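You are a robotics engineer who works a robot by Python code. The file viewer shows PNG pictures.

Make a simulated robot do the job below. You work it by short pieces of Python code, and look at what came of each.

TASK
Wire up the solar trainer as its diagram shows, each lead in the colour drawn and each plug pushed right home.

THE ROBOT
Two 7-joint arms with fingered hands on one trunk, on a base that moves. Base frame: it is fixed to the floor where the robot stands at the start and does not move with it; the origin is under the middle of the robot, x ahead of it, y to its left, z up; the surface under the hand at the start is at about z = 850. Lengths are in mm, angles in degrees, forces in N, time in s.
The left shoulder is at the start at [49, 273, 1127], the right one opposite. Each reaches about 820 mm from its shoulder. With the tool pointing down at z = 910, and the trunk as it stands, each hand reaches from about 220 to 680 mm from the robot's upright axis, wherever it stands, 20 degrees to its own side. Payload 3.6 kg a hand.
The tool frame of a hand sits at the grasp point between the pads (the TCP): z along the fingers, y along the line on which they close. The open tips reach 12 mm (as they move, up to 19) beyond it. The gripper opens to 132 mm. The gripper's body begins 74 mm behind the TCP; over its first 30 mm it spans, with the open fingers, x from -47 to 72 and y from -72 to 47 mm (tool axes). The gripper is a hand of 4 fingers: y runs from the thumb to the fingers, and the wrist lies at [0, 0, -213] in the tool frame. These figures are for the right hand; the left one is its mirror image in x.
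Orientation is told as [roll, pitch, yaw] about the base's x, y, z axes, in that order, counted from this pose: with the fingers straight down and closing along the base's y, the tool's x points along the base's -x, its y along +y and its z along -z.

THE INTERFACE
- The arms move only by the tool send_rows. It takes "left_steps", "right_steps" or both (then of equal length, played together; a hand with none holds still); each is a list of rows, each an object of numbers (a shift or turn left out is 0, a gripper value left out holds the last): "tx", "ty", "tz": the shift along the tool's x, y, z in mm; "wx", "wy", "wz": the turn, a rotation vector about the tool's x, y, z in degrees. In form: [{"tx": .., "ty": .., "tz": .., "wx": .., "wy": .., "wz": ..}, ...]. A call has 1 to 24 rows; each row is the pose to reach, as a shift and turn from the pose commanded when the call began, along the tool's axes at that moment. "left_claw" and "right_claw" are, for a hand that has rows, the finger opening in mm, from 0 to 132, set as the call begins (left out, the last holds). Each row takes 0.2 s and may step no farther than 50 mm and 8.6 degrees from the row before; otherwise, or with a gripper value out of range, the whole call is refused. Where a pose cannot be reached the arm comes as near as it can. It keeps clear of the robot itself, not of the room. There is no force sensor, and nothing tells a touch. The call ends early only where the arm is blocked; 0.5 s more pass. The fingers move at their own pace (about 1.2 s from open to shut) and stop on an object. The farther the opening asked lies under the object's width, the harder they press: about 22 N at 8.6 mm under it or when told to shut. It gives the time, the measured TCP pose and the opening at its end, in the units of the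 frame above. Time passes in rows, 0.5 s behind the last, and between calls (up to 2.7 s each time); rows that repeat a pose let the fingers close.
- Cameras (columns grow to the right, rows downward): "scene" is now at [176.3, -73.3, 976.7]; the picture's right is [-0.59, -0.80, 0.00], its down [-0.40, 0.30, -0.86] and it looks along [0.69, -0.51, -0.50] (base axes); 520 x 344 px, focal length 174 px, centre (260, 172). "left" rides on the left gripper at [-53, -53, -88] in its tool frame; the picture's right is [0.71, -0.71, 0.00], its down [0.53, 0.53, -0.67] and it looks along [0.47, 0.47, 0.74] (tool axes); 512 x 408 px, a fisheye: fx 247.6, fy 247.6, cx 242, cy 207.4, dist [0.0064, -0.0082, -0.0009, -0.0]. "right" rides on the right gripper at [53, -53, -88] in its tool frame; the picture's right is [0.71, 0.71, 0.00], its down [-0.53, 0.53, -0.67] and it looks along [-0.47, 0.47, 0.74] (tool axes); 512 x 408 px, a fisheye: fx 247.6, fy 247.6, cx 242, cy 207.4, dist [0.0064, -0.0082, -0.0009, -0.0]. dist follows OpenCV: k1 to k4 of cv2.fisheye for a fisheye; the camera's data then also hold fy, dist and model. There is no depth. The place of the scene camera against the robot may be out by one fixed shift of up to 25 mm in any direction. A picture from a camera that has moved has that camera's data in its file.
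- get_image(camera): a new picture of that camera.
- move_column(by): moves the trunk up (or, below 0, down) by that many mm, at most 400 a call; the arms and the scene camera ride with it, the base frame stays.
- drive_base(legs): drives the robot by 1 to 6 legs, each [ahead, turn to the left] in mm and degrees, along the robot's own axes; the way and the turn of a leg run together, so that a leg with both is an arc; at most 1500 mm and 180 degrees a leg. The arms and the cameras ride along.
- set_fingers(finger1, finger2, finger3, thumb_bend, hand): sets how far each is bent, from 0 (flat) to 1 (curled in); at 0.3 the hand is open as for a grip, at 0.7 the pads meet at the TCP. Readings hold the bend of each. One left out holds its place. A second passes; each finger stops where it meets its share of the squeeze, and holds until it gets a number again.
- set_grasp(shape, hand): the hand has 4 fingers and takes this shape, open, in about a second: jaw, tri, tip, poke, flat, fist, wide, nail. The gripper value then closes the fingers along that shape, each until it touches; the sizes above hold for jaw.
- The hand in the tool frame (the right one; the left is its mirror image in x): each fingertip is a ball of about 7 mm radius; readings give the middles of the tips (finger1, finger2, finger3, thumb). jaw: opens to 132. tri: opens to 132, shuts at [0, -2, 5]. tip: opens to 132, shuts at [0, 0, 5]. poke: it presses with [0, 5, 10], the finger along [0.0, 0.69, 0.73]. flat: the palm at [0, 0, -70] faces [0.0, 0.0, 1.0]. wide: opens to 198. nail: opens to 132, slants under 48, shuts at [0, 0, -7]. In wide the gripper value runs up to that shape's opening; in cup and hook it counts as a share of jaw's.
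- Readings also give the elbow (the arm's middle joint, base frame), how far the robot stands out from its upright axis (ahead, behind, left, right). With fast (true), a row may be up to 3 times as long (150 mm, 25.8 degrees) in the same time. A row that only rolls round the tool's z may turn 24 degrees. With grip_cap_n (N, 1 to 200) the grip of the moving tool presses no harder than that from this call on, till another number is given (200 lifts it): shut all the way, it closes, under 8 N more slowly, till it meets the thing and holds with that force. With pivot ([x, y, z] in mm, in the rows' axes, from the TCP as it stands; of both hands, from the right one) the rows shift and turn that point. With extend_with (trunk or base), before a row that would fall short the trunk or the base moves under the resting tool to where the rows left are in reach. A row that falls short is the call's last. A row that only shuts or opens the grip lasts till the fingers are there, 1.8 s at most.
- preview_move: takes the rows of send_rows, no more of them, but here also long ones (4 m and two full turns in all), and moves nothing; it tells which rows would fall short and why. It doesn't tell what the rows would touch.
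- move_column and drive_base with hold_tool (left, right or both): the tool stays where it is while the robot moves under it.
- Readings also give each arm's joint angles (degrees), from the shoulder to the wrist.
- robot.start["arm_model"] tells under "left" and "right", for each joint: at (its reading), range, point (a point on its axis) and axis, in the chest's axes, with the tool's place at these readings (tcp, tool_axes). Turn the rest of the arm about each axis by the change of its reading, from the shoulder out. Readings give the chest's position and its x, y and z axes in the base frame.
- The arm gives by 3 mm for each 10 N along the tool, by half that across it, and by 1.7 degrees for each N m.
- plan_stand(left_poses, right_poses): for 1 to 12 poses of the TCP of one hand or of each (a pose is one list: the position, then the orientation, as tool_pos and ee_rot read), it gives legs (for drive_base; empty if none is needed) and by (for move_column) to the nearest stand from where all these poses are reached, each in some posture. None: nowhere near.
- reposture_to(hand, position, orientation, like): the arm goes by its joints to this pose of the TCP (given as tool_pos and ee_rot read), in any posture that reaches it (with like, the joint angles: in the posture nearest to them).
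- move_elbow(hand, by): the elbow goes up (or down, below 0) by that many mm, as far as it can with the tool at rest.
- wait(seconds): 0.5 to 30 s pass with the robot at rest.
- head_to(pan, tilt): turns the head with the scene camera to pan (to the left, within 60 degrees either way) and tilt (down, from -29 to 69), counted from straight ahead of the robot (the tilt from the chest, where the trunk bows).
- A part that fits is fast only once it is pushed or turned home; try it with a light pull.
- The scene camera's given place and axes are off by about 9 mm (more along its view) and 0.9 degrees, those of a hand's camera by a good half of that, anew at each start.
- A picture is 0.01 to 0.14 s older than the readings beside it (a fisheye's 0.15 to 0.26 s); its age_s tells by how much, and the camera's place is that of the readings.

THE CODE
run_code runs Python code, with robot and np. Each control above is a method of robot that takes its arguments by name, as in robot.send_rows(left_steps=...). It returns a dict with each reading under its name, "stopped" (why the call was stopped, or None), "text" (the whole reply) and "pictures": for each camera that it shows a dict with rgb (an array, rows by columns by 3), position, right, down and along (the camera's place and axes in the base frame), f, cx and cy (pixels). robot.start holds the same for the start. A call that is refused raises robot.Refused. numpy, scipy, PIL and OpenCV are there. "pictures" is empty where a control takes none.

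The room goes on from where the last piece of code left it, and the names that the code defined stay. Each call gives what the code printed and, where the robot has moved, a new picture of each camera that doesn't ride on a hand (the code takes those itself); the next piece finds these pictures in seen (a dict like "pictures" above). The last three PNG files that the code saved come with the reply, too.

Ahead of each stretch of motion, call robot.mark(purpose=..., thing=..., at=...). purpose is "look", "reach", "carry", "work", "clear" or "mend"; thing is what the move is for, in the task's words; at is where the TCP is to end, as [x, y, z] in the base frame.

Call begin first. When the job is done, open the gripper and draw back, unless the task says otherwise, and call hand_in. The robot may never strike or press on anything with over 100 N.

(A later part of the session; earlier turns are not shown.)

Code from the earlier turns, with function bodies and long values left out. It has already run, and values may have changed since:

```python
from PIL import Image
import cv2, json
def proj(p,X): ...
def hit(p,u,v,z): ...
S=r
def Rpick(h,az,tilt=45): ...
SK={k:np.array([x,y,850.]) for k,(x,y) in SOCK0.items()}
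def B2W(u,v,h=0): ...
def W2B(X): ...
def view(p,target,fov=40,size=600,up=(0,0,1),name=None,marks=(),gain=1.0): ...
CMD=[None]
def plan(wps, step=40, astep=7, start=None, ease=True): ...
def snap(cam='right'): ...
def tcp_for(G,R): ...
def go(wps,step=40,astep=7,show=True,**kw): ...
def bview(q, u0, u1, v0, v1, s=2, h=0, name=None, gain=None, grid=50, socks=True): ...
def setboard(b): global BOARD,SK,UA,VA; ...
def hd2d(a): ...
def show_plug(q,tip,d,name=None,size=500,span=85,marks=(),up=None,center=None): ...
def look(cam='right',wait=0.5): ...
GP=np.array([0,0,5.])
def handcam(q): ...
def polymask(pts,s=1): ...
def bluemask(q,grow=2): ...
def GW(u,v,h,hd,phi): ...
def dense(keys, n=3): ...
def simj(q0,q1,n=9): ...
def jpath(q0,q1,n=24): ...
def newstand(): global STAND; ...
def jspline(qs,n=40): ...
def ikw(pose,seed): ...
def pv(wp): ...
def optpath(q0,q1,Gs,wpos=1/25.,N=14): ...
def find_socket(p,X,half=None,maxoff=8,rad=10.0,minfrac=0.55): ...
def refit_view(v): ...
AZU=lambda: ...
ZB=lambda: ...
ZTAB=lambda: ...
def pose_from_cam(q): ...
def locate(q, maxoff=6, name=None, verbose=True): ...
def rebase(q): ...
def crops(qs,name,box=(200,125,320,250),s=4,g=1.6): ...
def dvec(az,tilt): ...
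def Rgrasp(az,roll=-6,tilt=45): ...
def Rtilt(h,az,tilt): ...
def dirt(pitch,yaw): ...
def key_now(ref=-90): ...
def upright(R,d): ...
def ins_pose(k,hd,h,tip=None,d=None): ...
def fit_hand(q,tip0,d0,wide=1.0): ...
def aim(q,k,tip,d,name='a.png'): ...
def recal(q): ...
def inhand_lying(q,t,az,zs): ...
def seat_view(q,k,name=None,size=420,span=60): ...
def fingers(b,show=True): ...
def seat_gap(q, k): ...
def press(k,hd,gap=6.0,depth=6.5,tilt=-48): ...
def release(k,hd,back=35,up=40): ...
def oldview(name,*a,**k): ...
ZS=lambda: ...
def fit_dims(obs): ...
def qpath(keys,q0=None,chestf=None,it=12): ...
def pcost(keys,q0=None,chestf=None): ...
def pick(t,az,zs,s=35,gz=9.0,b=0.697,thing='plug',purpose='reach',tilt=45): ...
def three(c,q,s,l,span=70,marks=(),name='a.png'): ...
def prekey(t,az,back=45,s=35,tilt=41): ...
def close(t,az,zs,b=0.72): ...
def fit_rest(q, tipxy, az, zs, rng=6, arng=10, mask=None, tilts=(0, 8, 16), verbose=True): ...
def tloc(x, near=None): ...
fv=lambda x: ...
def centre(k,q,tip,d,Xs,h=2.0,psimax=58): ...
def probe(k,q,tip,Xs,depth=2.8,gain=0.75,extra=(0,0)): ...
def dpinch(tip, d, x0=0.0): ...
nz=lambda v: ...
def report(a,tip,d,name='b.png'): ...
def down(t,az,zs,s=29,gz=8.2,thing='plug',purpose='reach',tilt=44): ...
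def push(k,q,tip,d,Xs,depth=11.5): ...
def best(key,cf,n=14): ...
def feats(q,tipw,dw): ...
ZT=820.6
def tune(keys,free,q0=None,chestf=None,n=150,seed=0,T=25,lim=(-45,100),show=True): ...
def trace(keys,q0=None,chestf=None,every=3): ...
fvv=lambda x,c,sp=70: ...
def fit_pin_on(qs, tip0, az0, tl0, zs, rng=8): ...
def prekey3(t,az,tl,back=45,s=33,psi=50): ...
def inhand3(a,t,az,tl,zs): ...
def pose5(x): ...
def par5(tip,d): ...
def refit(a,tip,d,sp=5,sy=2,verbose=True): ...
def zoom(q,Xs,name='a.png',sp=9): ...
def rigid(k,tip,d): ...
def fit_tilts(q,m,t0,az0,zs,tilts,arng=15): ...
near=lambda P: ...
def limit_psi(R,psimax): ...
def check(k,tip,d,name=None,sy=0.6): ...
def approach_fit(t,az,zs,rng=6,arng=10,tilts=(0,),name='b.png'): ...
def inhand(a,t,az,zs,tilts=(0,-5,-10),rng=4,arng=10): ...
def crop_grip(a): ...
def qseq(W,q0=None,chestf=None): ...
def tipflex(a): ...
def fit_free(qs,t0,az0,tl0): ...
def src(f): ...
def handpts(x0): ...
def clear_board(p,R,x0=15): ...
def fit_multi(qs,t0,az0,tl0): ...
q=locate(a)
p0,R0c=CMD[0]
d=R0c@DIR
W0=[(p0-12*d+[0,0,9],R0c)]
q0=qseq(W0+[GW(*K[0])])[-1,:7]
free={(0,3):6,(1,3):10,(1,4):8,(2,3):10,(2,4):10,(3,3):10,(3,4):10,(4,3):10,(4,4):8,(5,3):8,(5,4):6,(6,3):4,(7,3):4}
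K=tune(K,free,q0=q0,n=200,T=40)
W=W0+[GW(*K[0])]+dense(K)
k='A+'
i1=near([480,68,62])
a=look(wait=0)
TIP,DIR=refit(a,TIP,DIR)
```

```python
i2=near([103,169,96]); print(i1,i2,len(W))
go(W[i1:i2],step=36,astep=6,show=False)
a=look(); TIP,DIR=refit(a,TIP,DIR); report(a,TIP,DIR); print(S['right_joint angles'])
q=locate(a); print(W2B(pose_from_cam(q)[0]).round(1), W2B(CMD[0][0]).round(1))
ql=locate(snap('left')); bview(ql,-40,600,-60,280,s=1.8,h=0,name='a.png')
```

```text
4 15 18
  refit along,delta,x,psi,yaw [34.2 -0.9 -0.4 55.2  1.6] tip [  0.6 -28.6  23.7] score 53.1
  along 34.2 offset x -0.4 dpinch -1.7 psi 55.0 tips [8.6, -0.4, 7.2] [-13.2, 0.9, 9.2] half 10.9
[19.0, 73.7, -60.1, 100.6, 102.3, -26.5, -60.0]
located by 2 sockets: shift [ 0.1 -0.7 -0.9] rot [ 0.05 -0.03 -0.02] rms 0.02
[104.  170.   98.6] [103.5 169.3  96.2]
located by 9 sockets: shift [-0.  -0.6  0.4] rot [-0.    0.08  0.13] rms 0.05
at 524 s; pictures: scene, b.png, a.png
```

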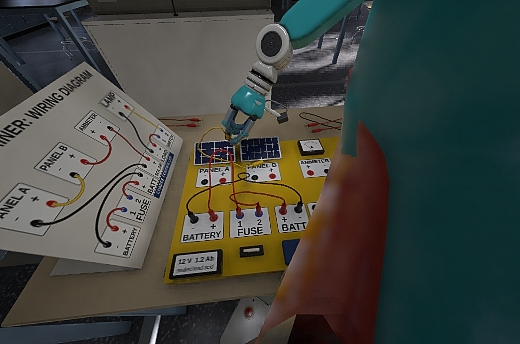

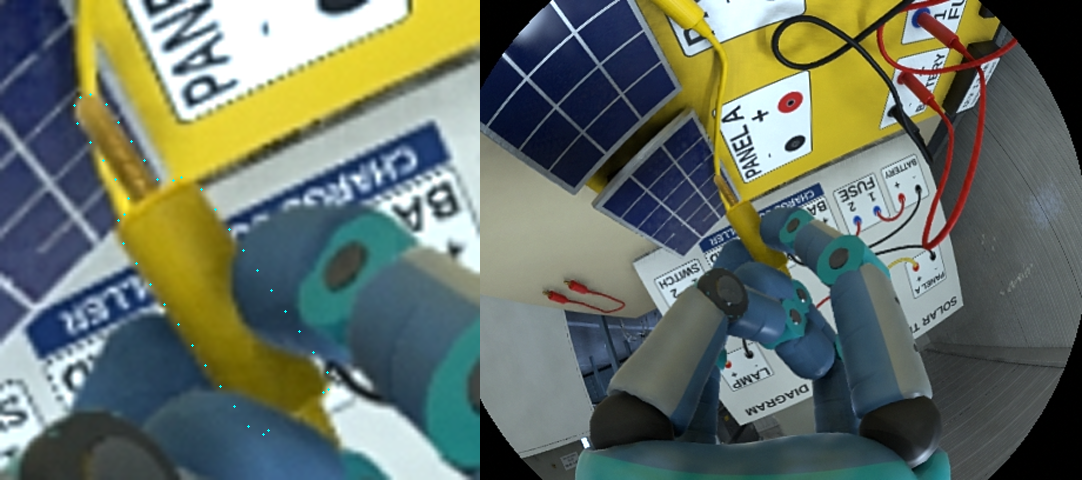

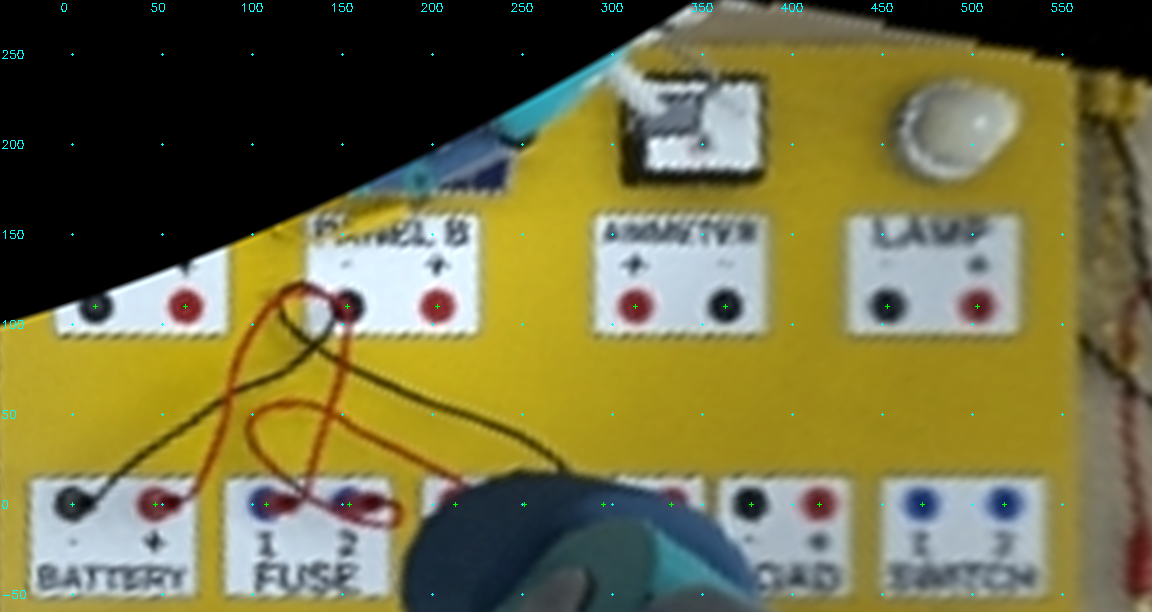

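```python
rebase(q); hd=-78
p_,R=ins_pose(k,hd,12); R=limit_psi(R,55); p_=SK[k]+[0,0,12]-R@TIP
W=[GW(70,150,74,-77,92),(p_,R)]
print(qseq(W).round())
go(W,step=20,astep=6,show=False)
a,q,TIP,DIR,Xs=check(k,TIP,DIR)
```

```text
[[ 12.  63. -52.  92. 117. -27. -81.   0.]
 [  3.  53. -43.  88. 121. -28. -96.   0.]]
located by 2 sockets: shift [-0.5 -0.4 -0.4] rot [0.   0.04 0.01] rms 0.07
  refit along,delta,x,psi,yaw [33.2 -1.8 -0.2 53.8  2.1] tip [  1.  -27.8  23.1] score 59.4
pin - hole [-1.57 -0.56 11.67] lean [-1.   0.7]
  tips [8.6, -0.4, 7.2] [-13.2, 0.9, 9.2] camera [180. 105.  50.] q [2.8, 53.3, -43.6, 88.6, 120.8, -27.1, -94.5]
at 526 s; pictures: scene, b.png
```

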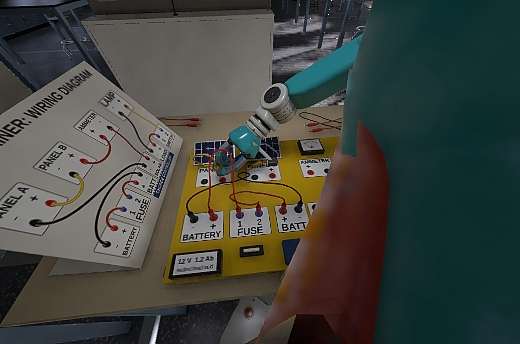

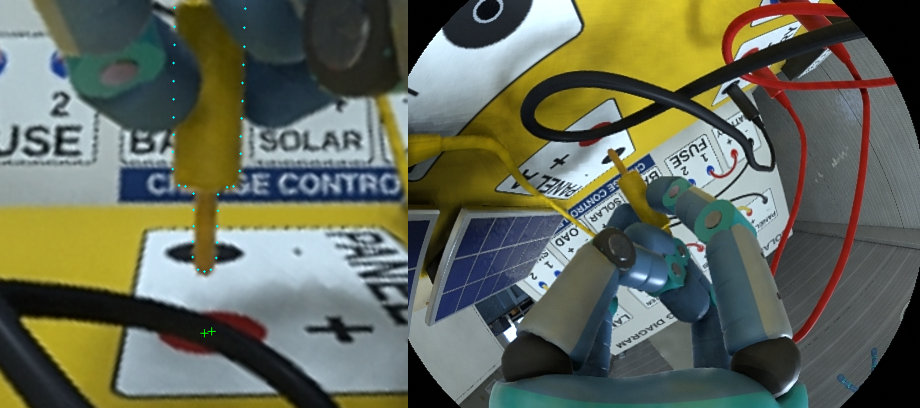

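```python
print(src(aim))
centre(k,q,TIP,DIR,SK[k],h=2.2,psimax=55)
a,q,TIP,DIR,Xs=check(k,TIP,DIR); zoom(q,Xs); print((Xs-SK[k]).round(2))
```

```text
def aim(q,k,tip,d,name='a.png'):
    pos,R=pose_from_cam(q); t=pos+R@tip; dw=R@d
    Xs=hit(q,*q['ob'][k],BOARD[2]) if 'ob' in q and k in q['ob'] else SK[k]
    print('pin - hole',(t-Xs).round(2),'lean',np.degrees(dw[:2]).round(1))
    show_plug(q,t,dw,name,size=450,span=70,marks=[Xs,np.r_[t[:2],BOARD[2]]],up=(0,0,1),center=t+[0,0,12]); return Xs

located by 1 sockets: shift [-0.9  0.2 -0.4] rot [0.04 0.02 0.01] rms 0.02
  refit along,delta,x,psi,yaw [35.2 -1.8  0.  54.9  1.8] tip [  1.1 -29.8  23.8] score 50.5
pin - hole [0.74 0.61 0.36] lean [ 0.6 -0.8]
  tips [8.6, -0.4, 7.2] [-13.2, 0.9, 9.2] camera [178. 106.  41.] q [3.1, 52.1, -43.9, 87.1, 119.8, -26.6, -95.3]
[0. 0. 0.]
at 528 s; pictures: scene, b.png, a.png
```

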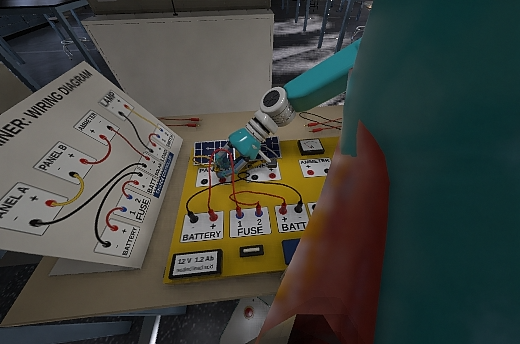

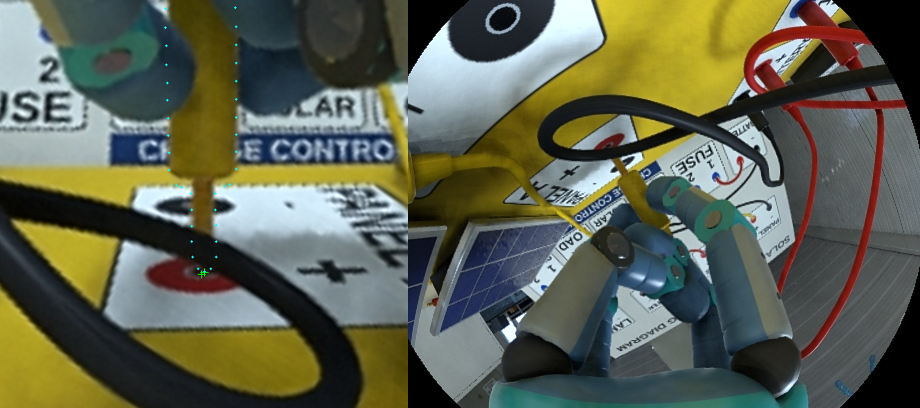

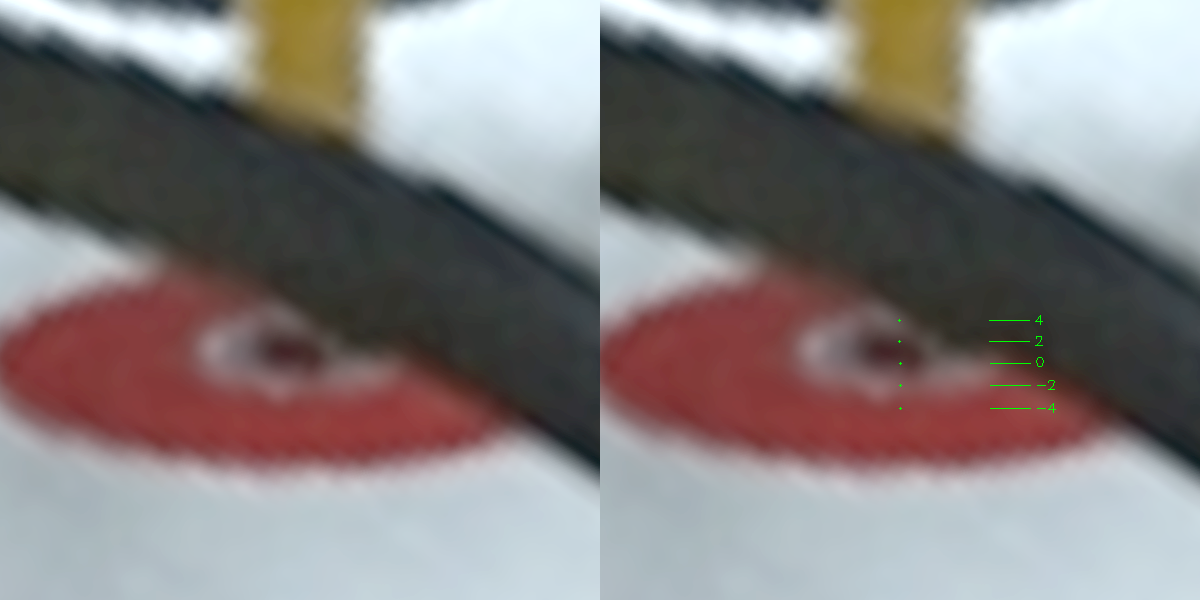

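```python
TIP,DIR=pose5(np.array([33.3,-1.5,-0.3,54.5,1.8]))
c_=Xs+[0,0,2]; im,vq=view(q,c_,2*np.degrees(np.arctan(9/np.linalg.norm(c_-q['position']))),600)
Xs=hit(vq,293,353,BOARD[2]); print((Xs-SK[k]).round(2))
pos,R=pose_from_cam(q); print('pin-hole',(pos+R@TIP-Xs).round(2))
a,q2=probe(k,q,TIP,Xs,depth=3,gain=0.6); zoom(q2,Xs)
```

```text
[0.05 0.92 0.  ]
pin-hole [0.89 0.28 2.23]
located by 1 sockets: shift [-0.1 -0.3 -1.1] rot [ 0.03 -0.02  0.  ] rms 0.02
  pin - hole if rigid [0.8 0.8 0.4] tips [6.6, -0.2, 5.9] [-13.2, 0.9, 9.2]
at 529 s; pictures: scene, b.png, a.png
```

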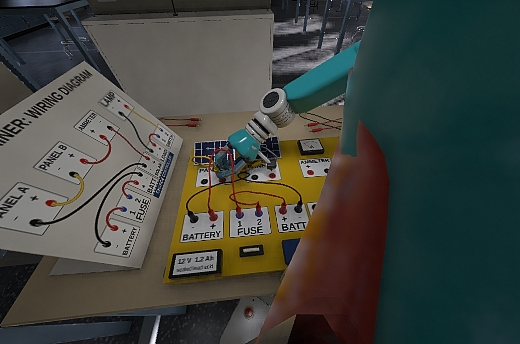

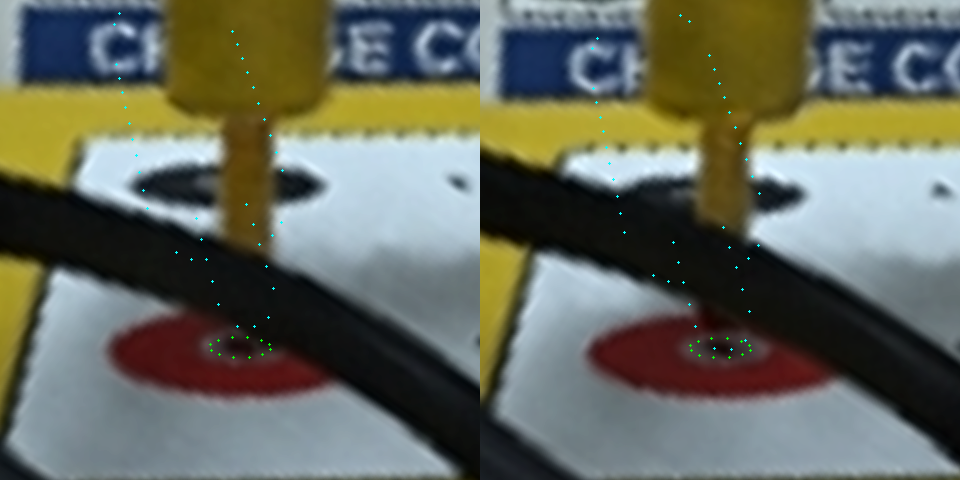

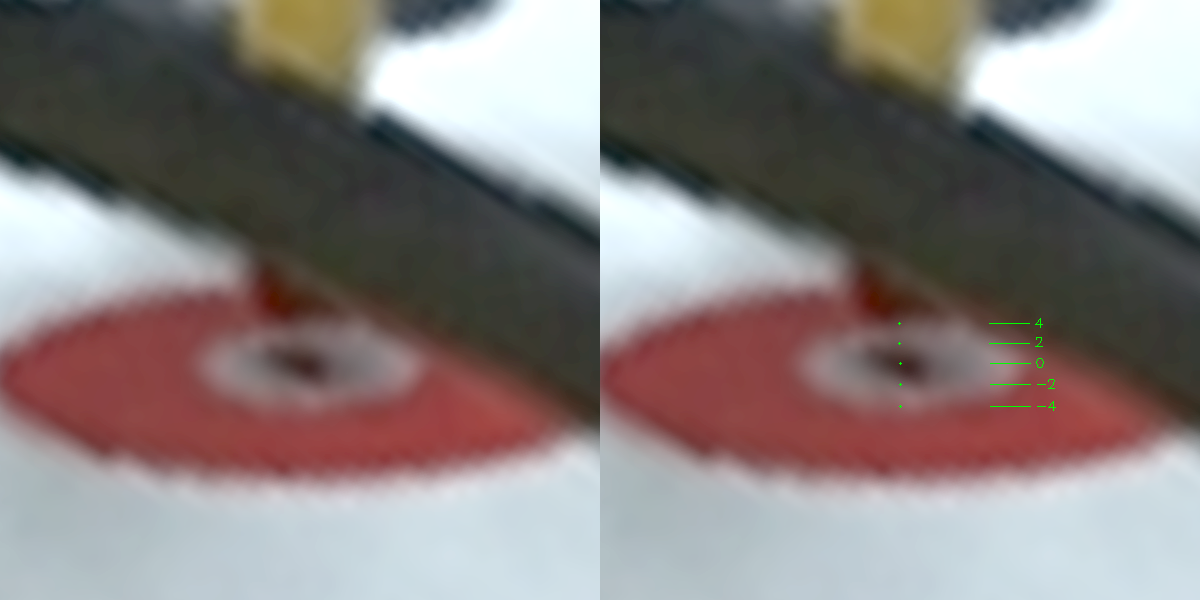

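```python
c_=Xs+[0,0,2]; im,vq=view(q2,c_,2*np.degrees(np.arctan(9/np.linalg.norm(c_-q2['position']))),600)
Xh=hit(vq,303,364,BOARD[2]); Xp=hit(vq,297,315,BOARD[2]); print('pin-hole on plane',(Xp-Xh).round(2))
pos,R=pose_from_cam(q2); print('give',(pos-CMD[0][0]).round(2))
tipm=R.T@(Xp-pos); print('tip measured',tipm.round(1),par5(tipm,DIR).round(1))
p_,Rc=CMD[0]; gv=(pos-p_)[2]
p1=p_+[0,0,gv+1.5]; p2=p1-(Xp-Xh)+[0,0,0.3]
robot.mark(purpose="mend",thing="plug into A+",at=list(p2.round()))
go([(p1,Rc),(p2,Rc)],step=3,show=False)
a=look(); q=locate(a); pos,R=pose_from_cam(q); print('pin-hole if rigid',(pos+R@tipm-Xh).round(2),S['right_fingertips'])
zoom(q,Xs); t_,d_=refit(a,TIP,DIR); report(a,t_,d_)
```

```text
pin-hole on plane [1.22 4.74 0.  ]
give [0.91 1.56 3.55]
tip measured [ -0.5 -26.2  26.4] [33.8  2.2 -1.6 54.5  1.8]
located by 3 sockets: shift [-0.8  0.2 -0.4] rot [ 0.01 -0.01  0.01] rms 0.25
pin-hole if rigid [-0.73 -1.68  2.24] [[6.6, -0.2, 5.9], [0.0, -5.7, -22.3], [-13.2, 0.9, 9.2], [0.2, 23.1, -38.8]]
  refit along,delta,x,psi,yaw [34.6 -1.9 -0.4 48.8  0.3] tip [ -0.2 -27.3  26.4] score 54.5
  along 34.6 offset x -0.4 dpinch -2.6 psi 49.0 tips [6.6, -0.2, 5.9] [-13.2, 0.9, 9.2] half 9.9
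at 531 s; pictures: scene, a.png, b.png
```

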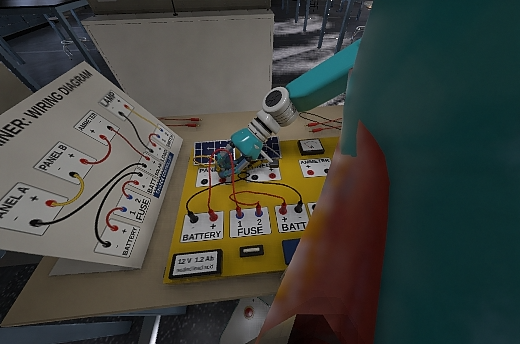

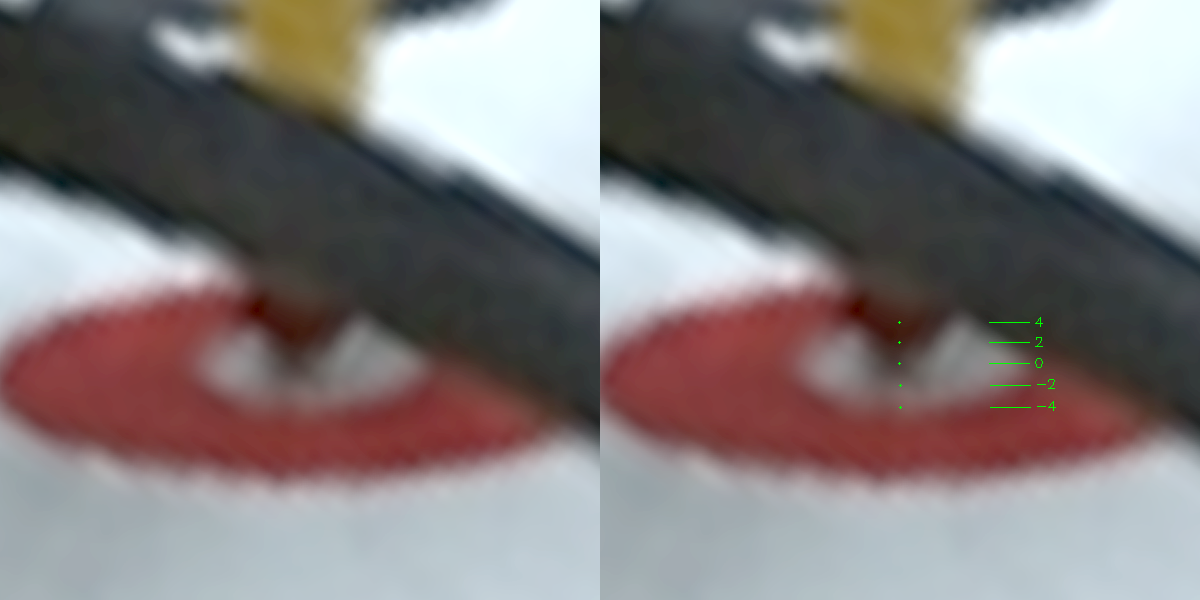

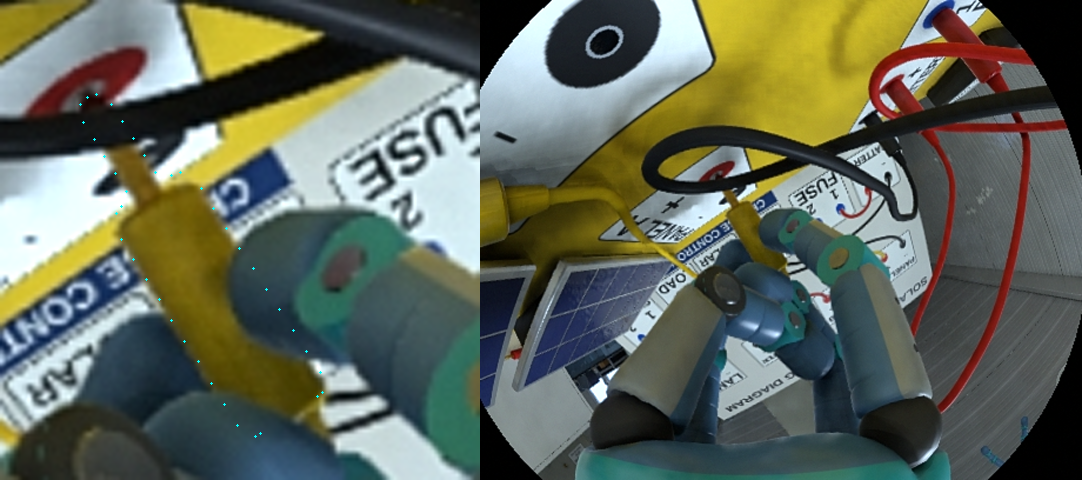

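```python
f=Xh-q['position']; f[2]=0; f/=np.linalg.norm(f)
pos,R=pose_from_cam(q); TIP=R.T@(Xh-1.4*f+[0,0,0.7]-pos); DIR=pose5(np.array([34,0,0,52.5,1.0]))[1]; d=DIR; print(par5(TIP,DIR).round(1))
robot.mark(purpose="work",thing="plug into A+",at=list((Xh+[0,0,-11.5]-R@TIP).round()))
Xs=Xh; a,q2=probe(k,q,TIP,Xs,depth=3.3,gain=0.8); zoom(q2,Xs)
```

```text
[35.4  1.3 -1.5 52.5  1. ]
located by 2 sockets: shift [-0.6 -0.6 -0.5] rot [-0.02 -0.03  0.01] rms 0.02
  pin - hole if rigid [-0.4 -0.2 -3.4] tips [6.6, -0.2, 5.9] [-13.2, 0.9, 9.2]
at 533 s; pictures: scene, b.png, a.png
```

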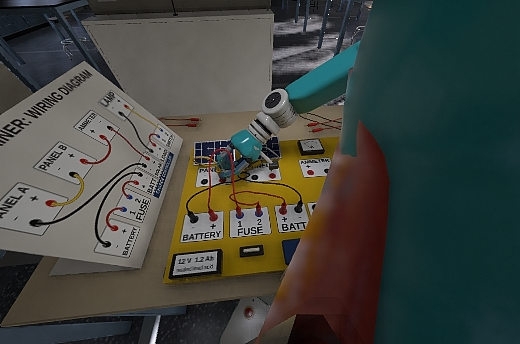

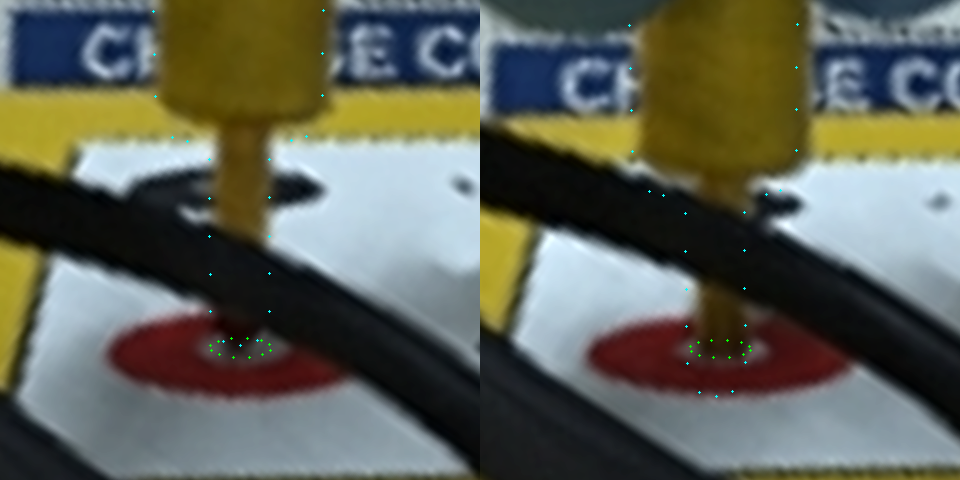

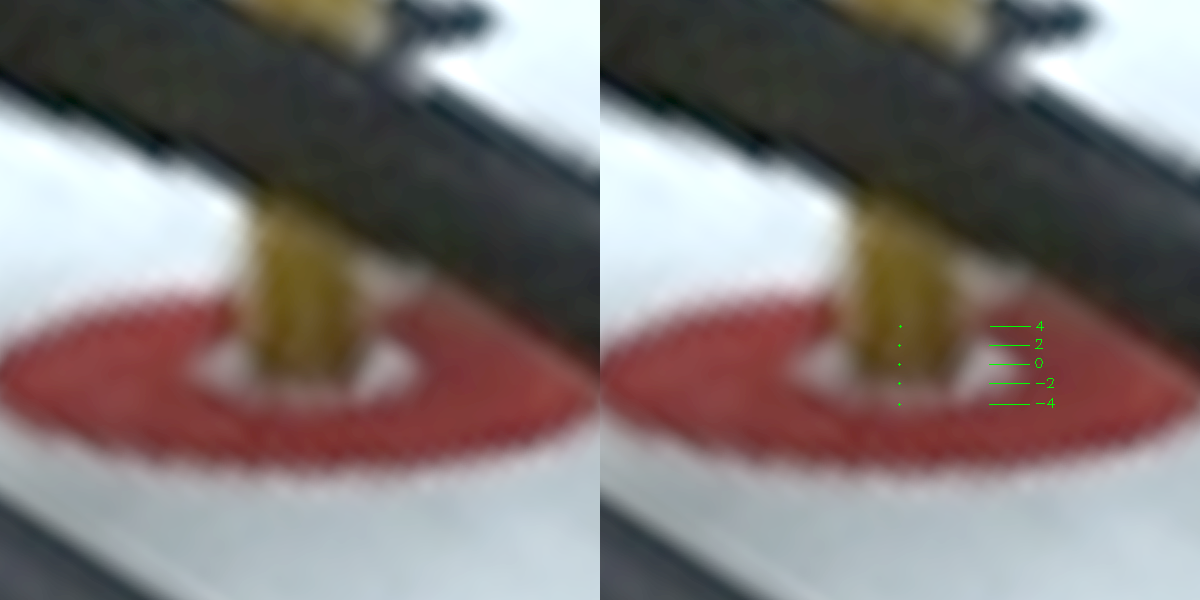

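```python
a,q,dep=push(k,q2,TIP,DIR,Xs,13)
pos,R=pose_from_cam(q); print('give',(pos-CMD[0][0]).round(1))
Image.fromarray(np.hstack([seat_view(q,k,size=480),cv2.resize(a['rgb'],(602,480))])).save('b.png')
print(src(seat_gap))
```

```text
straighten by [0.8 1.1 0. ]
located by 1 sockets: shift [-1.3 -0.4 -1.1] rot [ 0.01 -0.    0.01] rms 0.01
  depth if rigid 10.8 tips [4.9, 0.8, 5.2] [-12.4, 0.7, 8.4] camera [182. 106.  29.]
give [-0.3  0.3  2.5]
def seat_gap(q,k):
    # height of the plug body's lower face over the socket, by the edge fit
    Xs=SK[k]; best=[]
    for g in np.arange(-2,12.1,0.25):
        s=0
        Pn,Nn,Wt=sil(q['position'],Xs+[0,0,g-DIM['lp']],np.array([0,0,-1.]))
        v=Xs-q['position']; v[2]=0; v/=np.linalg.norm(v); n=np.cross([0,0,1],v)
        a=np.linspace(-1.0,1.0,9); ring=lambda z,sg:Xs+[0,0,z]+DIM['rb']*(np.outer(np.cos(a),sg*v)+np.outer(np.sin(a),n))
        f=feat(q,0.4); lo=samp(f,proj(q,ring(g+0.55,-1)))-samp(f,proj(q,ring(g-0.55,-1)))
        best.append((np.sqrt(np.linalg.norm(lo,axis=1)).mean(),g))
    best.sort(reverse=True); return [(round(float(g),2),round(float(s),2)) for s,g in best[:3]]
at 534 s; pictures: scene, b.png
```

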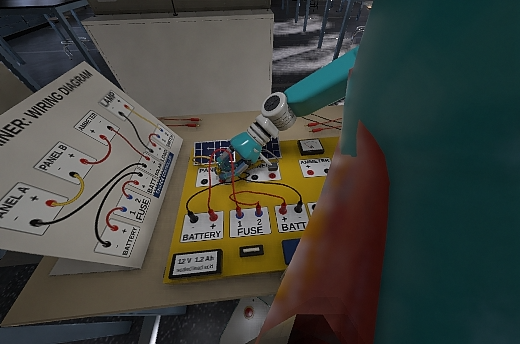

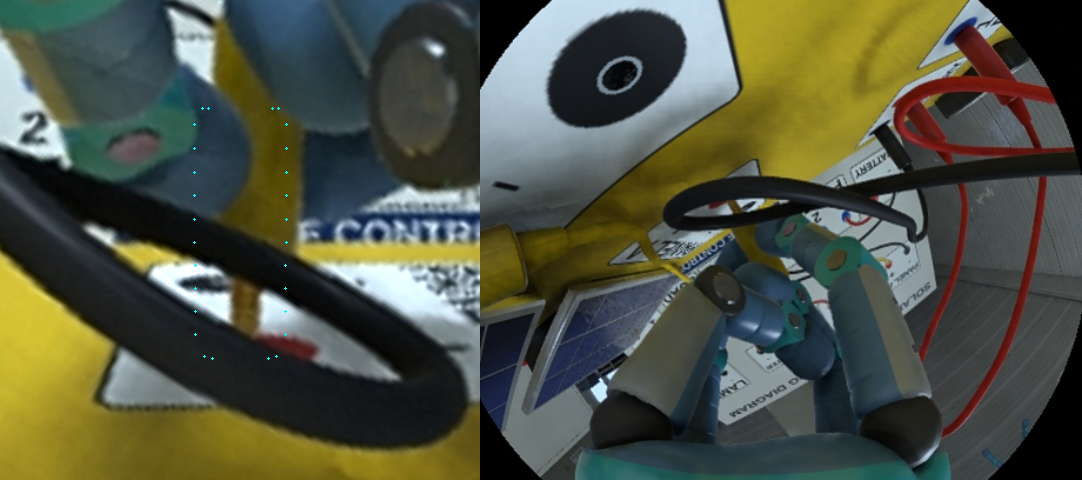

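```python
c_=Xs+[0,0,20]; im,vq=view(q,c_,2*np.degrees(np.arctan(30/np.linalg.norm(c_-q['position']))),840)
im=(255*np.clip(im/150.,0,1)**0.6).astype(np.uint8)
f=Xs-q['position']; f[2]=0; f/=np.linalg.norm(f)
for h_ in range(0,52,2):
    u,v=proj(vq,Xs+[0,0,h_]-(5.7*f if h_>4 else 0)); cv2.circle(im,(int(u),int(v)),1,(0,255,0),-1); cv2.putText(im,str(h_),(int(u)+110,int(v)+4),0,0.4,(0,255,0),1)
Image.fromarray(im).save('a.png'); t_,d_=refit(a,*pose5(np.array([29,-1.5,0,52,1.]))); report(a,t_,d_)
```

```text
refit along,delta,x,psi,yaw [31.1 -5.  -0.3 49.9  3.8] tip [  1.8 -27.   21.2] score 46.2
  along 31.1 offset x -0.3 dpinch -5.5 psi 50.0 tips [4.9, 0.8, 5.2] [-12.4, 0.7, 8.4] half 8.65
at 534 s; pictures: a.png, b.png
```

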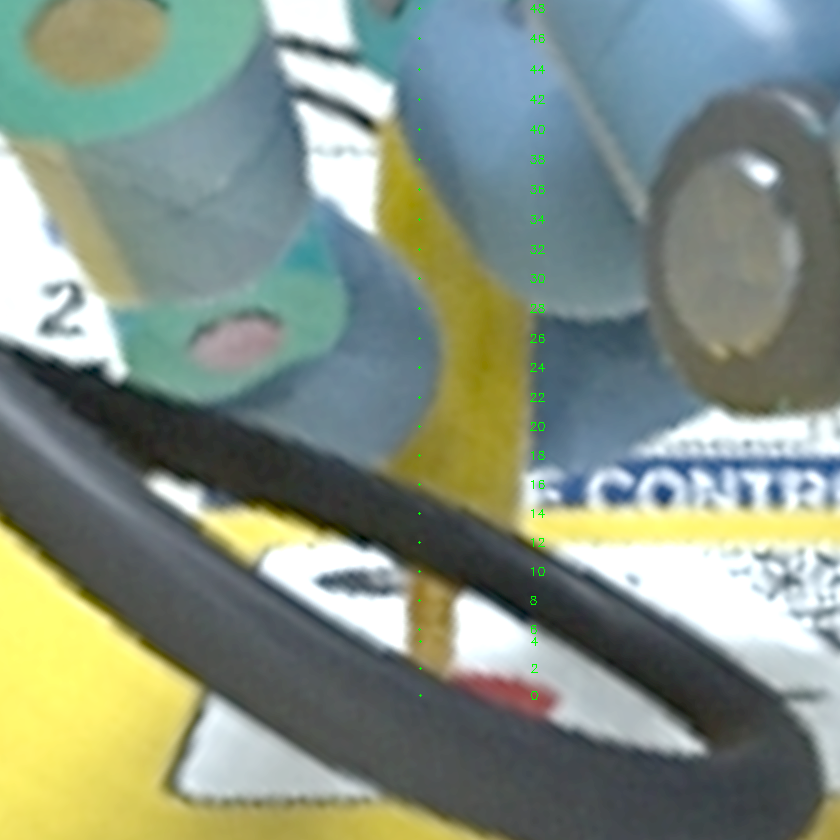

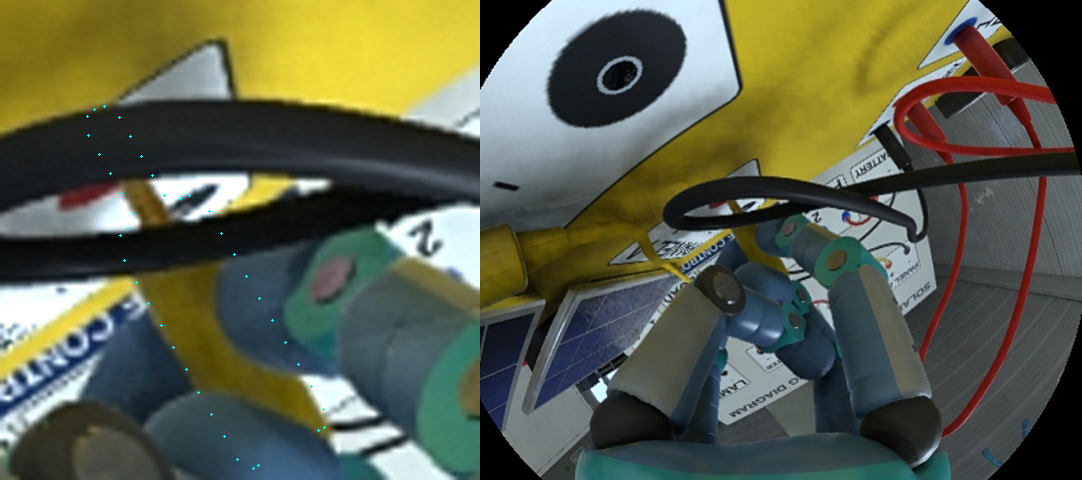

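```python
q=press(k,hd,gap=10.5)
a=snap('right')
Image.fromarray(np.hstack([seat_view(q,k,size=480),cv2.resize(a['rgb'],(602,480))])).save('b.png'); print(W2B(q['position']).round(),W2B(pose_from_cam(q)[0]+pose_from_cam(q)[1]@GP).round(1))
```

```text
tips [17.9, -0.2, 5.3] [-17.9, 0.5, 5.1]
  tips [7.0, -0.4, 5.3] [-6.9, -0.2, 4.7]
no sockets seen
  give [ 1.5 -0.1  5.8] tips [7.9, 0.0, 3.9] [-6.1, 0.3, 4.0]
[177. 107.  53.] [ 60.8 110.5  36.9]
at 539 s; pictures: scene, b.png
```

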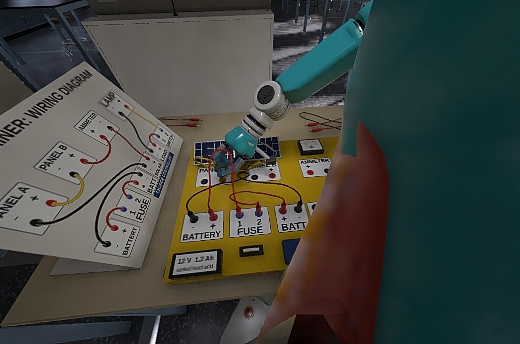

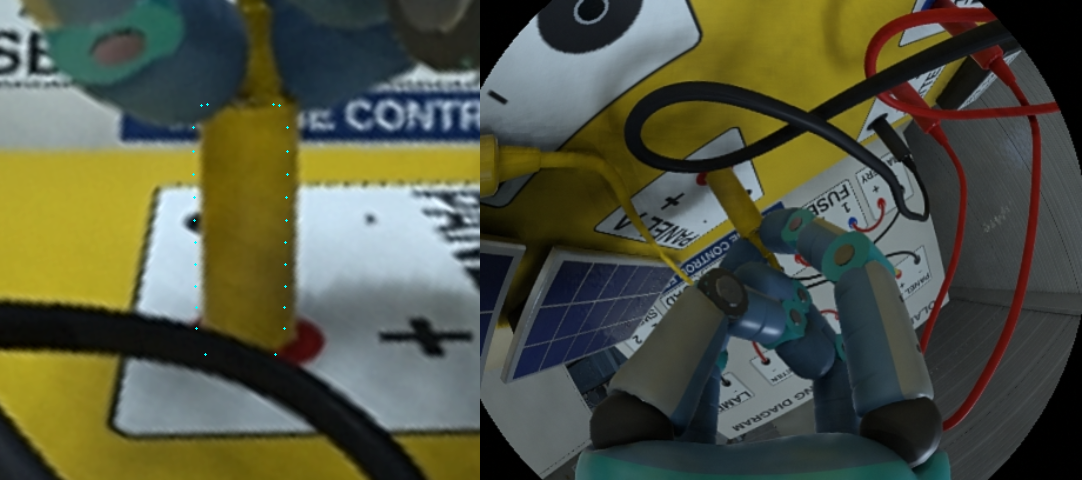

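```python
q=release(k,hd,back=30,up=45)
a=snap('right'); ql=locate(snap('left')); s_=snap('scene')
Image.fromarray(np.hstack([seat_view(q,k,size=480),cv2.resize(a['rgb'],(602,480))])).save('b.png')
c=B2W(150,150,5); three(c,q,s_,ql,span=110); print(np.round(key_now(-80),1),W2B(q['position']).round())
```

```text
no sockets seen
located by 7 sockets: shift [-0.  -0.4  0.4] rot [-0.02  0.11  0.11] rms 0.06
[ 87.4 122.4  77.7 -78.1  93.3] [204. 119.  95.]
at 543 s; pictures: scene, b.png, a.png
```

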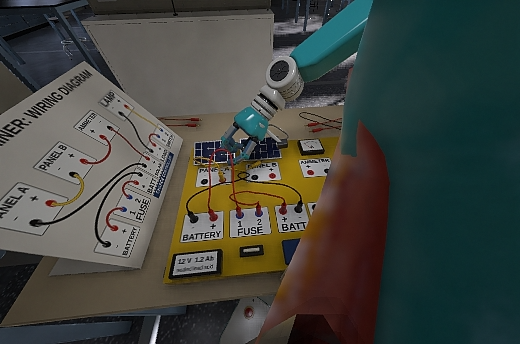

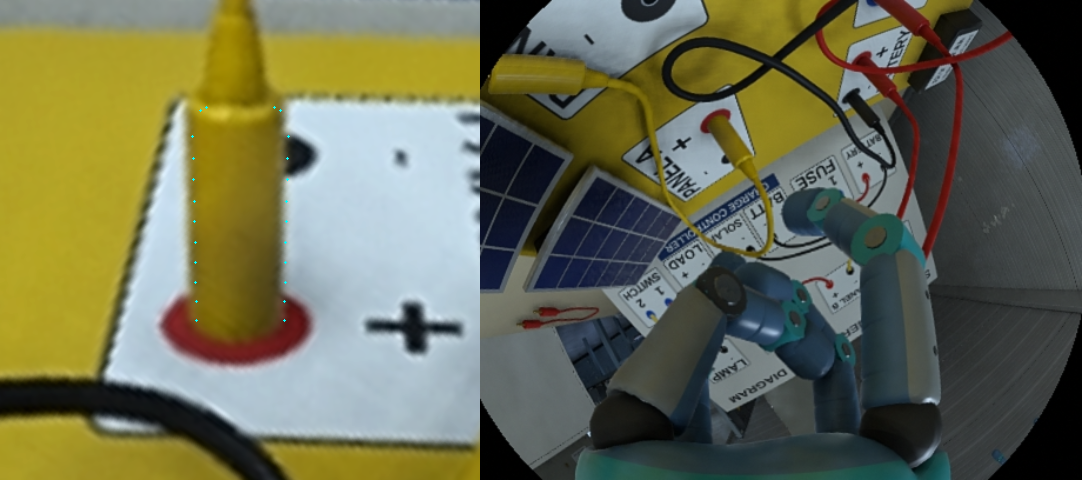

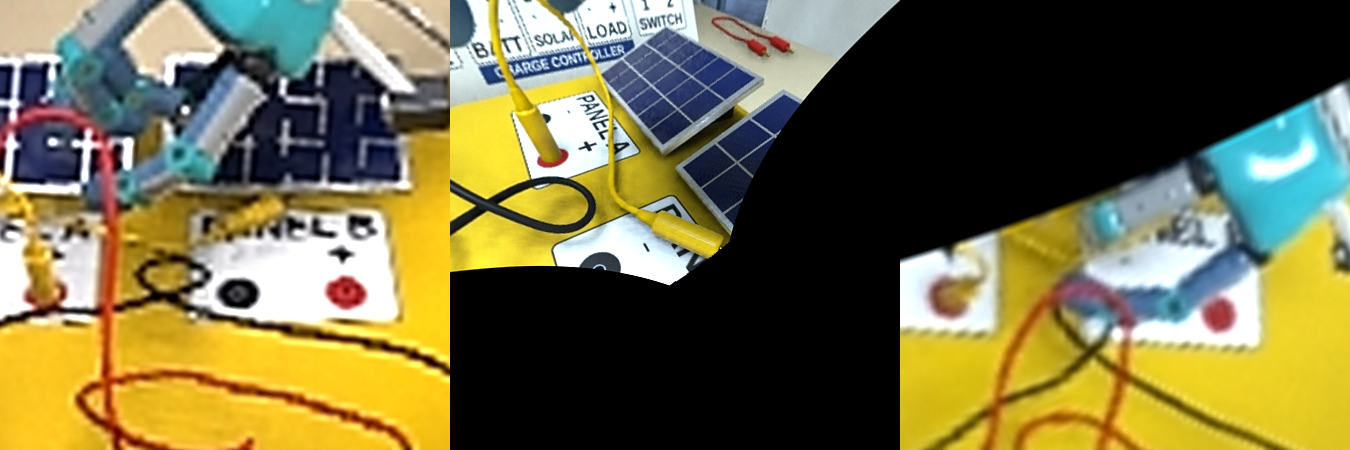

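```python
c=B2W(160,152,5); im,vq=view(q,c,fvv(q,c,50),700,name='a.png')
bview(q,40,230,80,240,s=4.5,h=5.7,name='b.png',grid=10)
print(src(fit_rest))
```

```text
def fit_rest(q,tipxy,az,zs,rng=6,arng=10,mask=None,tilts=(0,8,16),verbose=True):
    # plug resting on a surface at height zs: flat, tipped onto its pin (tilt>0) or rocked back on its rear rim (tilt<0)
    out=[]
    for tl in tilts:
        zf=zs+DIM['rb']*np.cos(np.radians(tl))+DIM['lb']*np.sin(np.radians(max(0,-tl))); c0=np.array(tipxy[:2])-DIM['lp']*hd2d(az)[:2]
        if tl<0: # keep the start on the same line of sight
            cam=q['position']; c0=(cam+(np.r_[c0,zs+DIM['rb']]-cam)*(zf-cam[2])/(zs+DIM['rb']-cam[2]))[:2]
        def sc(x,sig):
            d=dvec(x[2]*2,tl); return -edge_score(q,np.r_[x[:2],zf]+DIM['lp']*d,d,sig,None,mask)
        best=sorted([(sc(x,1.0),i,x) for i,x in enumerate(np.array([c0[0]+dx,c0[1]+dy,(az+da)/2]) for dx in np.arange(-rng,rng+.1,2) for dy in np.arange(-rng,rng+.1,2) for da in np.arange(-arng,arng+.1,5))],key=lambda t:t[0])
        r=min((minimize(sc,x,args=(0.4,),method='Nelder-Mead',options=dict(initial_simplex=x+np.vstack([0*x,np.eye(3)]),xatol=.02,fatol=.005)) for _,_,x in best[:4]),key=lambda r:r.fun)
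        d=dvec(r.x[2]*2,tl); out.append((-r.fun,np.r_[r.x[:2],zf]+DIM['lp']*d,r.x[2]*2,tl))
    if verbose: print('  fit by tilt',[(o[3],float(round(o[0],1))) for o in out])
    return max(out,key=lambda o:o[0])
at 543 s; pictures: a.png, b.png
```

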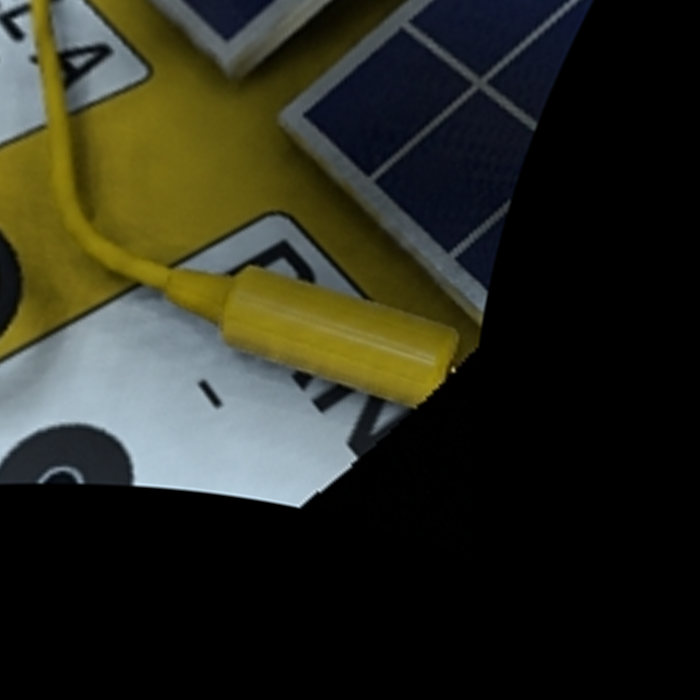

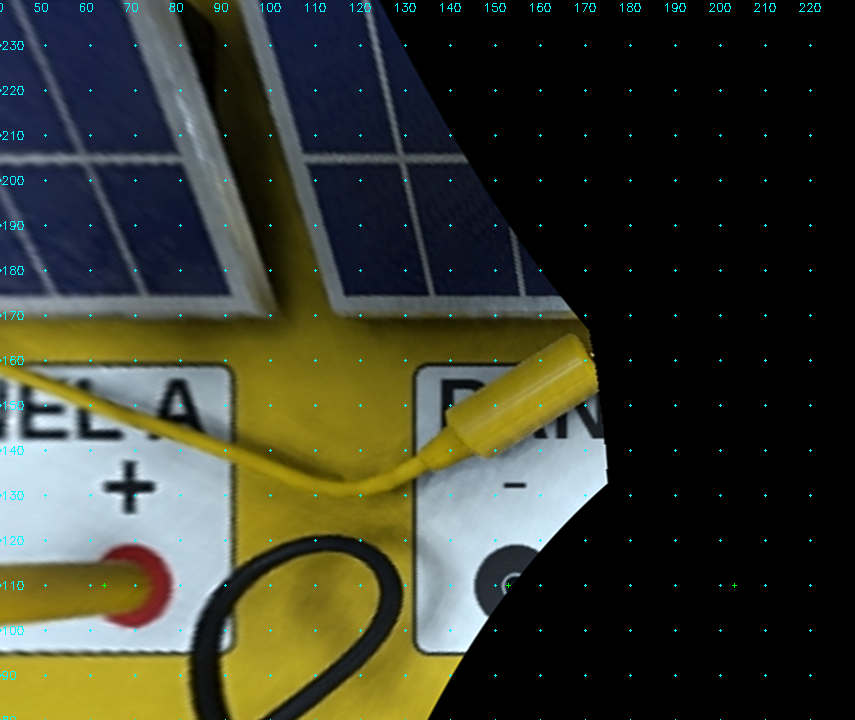

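```python
t=B2W(183.7,169,5.7); az=AZU()+32
k0=key_now(-80); k1=prekey(t,az,38,s=35,tilt=38)
K=[tuple(k0),(135,150,92,-75,58),(138,148,72,-73,25),k1]; print(np.round(k1,1))
trace(K,every=2); W=dense(K)
if pv(W):
    robot.mark(purpose="reach",thing="yellow lead's second plug",at=list(W[-1][0].round()))
    fingers(0.655)
    go(W,step=25,astep=7,show=False)
    t,az,tl=approach_fit(t,az,ZB(),rng=4,arng=10); print(S['right_joint angles'])
```

```text
[134.2 138.1  38.6 -72.6   7. ]
[103. 132.  87.] [ 17.  72. -64. 103. 106. -17. -64.] 0.0
[125. 145.  94.] [ 31.  78. -78. 109.  77. -23. -29.] 0.0
[136. 150.  97.] [ 35.  76. -78. 113.  64. -40. -14.] 0.0
[137. 150.  94.] [ 40.  70. -80. 113.  60. -57.  -7.] 0.0
[137. 148.  85.] [ 45.  62. -84. 109.  58. -72.  -2.] 0.0
[136. 146.  71.] [ 48.  51. -88. 101.  58. -85.   1.] 0.0
[132. 136.  43.] [ 50.  38. -94.  86.  60. -92.   2.] 0.0
[132. 136.  43.] [ 50.  38. -94.  86.  60. -92.   2.] 0.0
  preview 14 rows: every row is in reach
  tips [14.7, -0.2, 5.4] [-14.8, 0.4, 5.5]
located by 2 sockets: shift [0.2 0.1 1.2] rot [ 0.01 -0.02  0.01] rms 0.06
  fit by tilt [(0, 56.4)]
plug tip [186.3 166.5  11.4] heading 32.3 tilt 0
[48.0, 38.2, -91.0, 85.8, 58.1, -94.4, 1.1]
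at 548 s; pictures: scene, b.png
```

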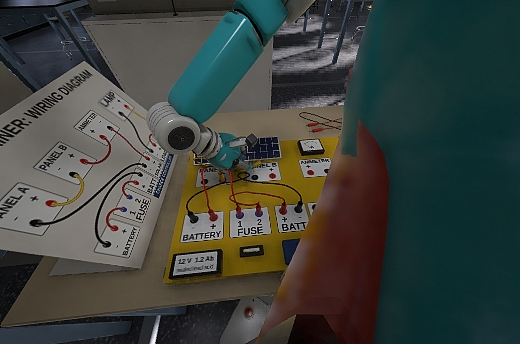

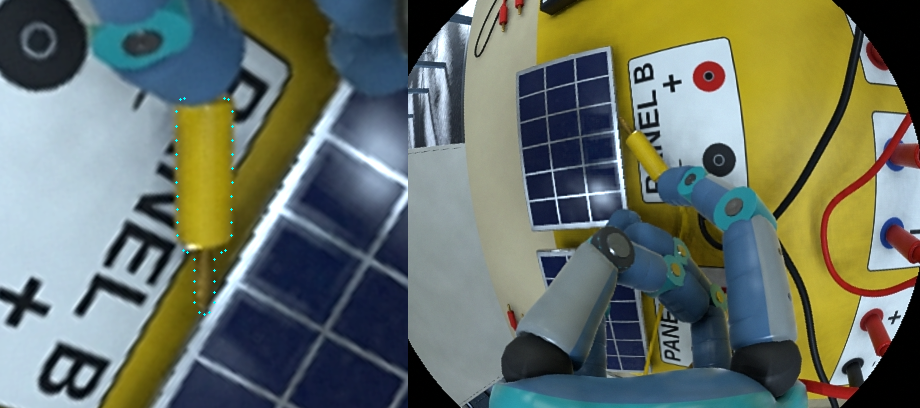

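```python
print(ZS(),BOARD[2],ZB(),ZT)
zs=BOARD[2]; a=snap('right'); q=locate(a)
f,t,az,tl=fit_rest(q,B2W(183.7,169,5.7),az,zs,rng=4,arng=6,mask=bluemask(a),tilts=(0,)); print(W2B(t).round(1),round(az-AZU(),1))
show_plug(q,t,dvec(az,0),name='b.png',size=500)
R=Rpick('right',az,38); G=t-35*hd2d(az); G[2]=zs+8.4
H=handpts(14.7); B=np.array([W2B(tcp_for(G,R)+R@h_[:3]) for h_ in H]); print(np.c_[B,H[:,3]][15:23].round(1))
```

```text
821.9621196845939 850.4621196845939 856.2121196845939 820.6
located by 2 sockets: shift [0.2 0.1 1.2] rot [ 0.01 -0.02  0.01] rms 0.06
  fit by tilt [(0, 58.3)]
[186.4 169.3   5.7] 32.6
[[149.2 163.    8.    6.5]
 [145.5 164.5  11.1   6.9]
 [141.7 165.9  14.1   7.2]
 [137.9 167.4  17.2   7.6]
 [134.2 168.9  20.2   8. ]
 [134.2 168.9  20.2   8. ]
 [129.7 169.8  24.4   8.5]
 [125.2 170.8  28.5   9. ]]
at 548 s; pictures: b.png
```

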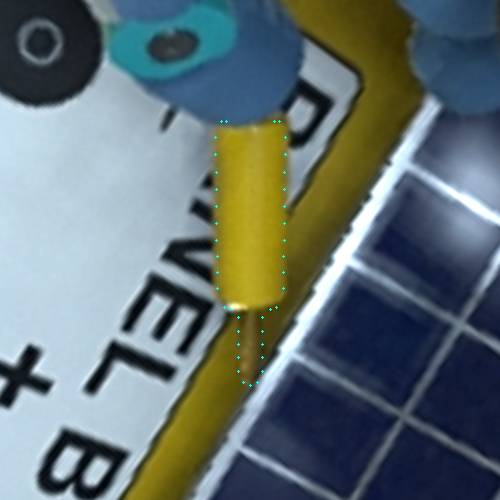

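```python
rebase(q)
t_=t+1.3*R[:,0]
a,TIP,DIR,q=down(t_,az,zs,s=35,gz=8.4,thing="yellow lead's second plug",tilt=38)
```

```text
fit by tilt [(0, 50.8), (-5, 50.9), (-10, 51.2)]
  tip in tool [  4.  -28.4  20.8] dir [ 0.12  -0.874  0.47 ] G over surface 8.5 tilt -10 give [ 0.5 -1.1  0.1]
  along 32.7 offset x 0.0 dpinch 0.6 psi 62.0 tips [14.7, -0.2, 5.4] [-14.8, 0.4, 5.5] half 14.75
at 550 s; pictures: scene, b.png
```

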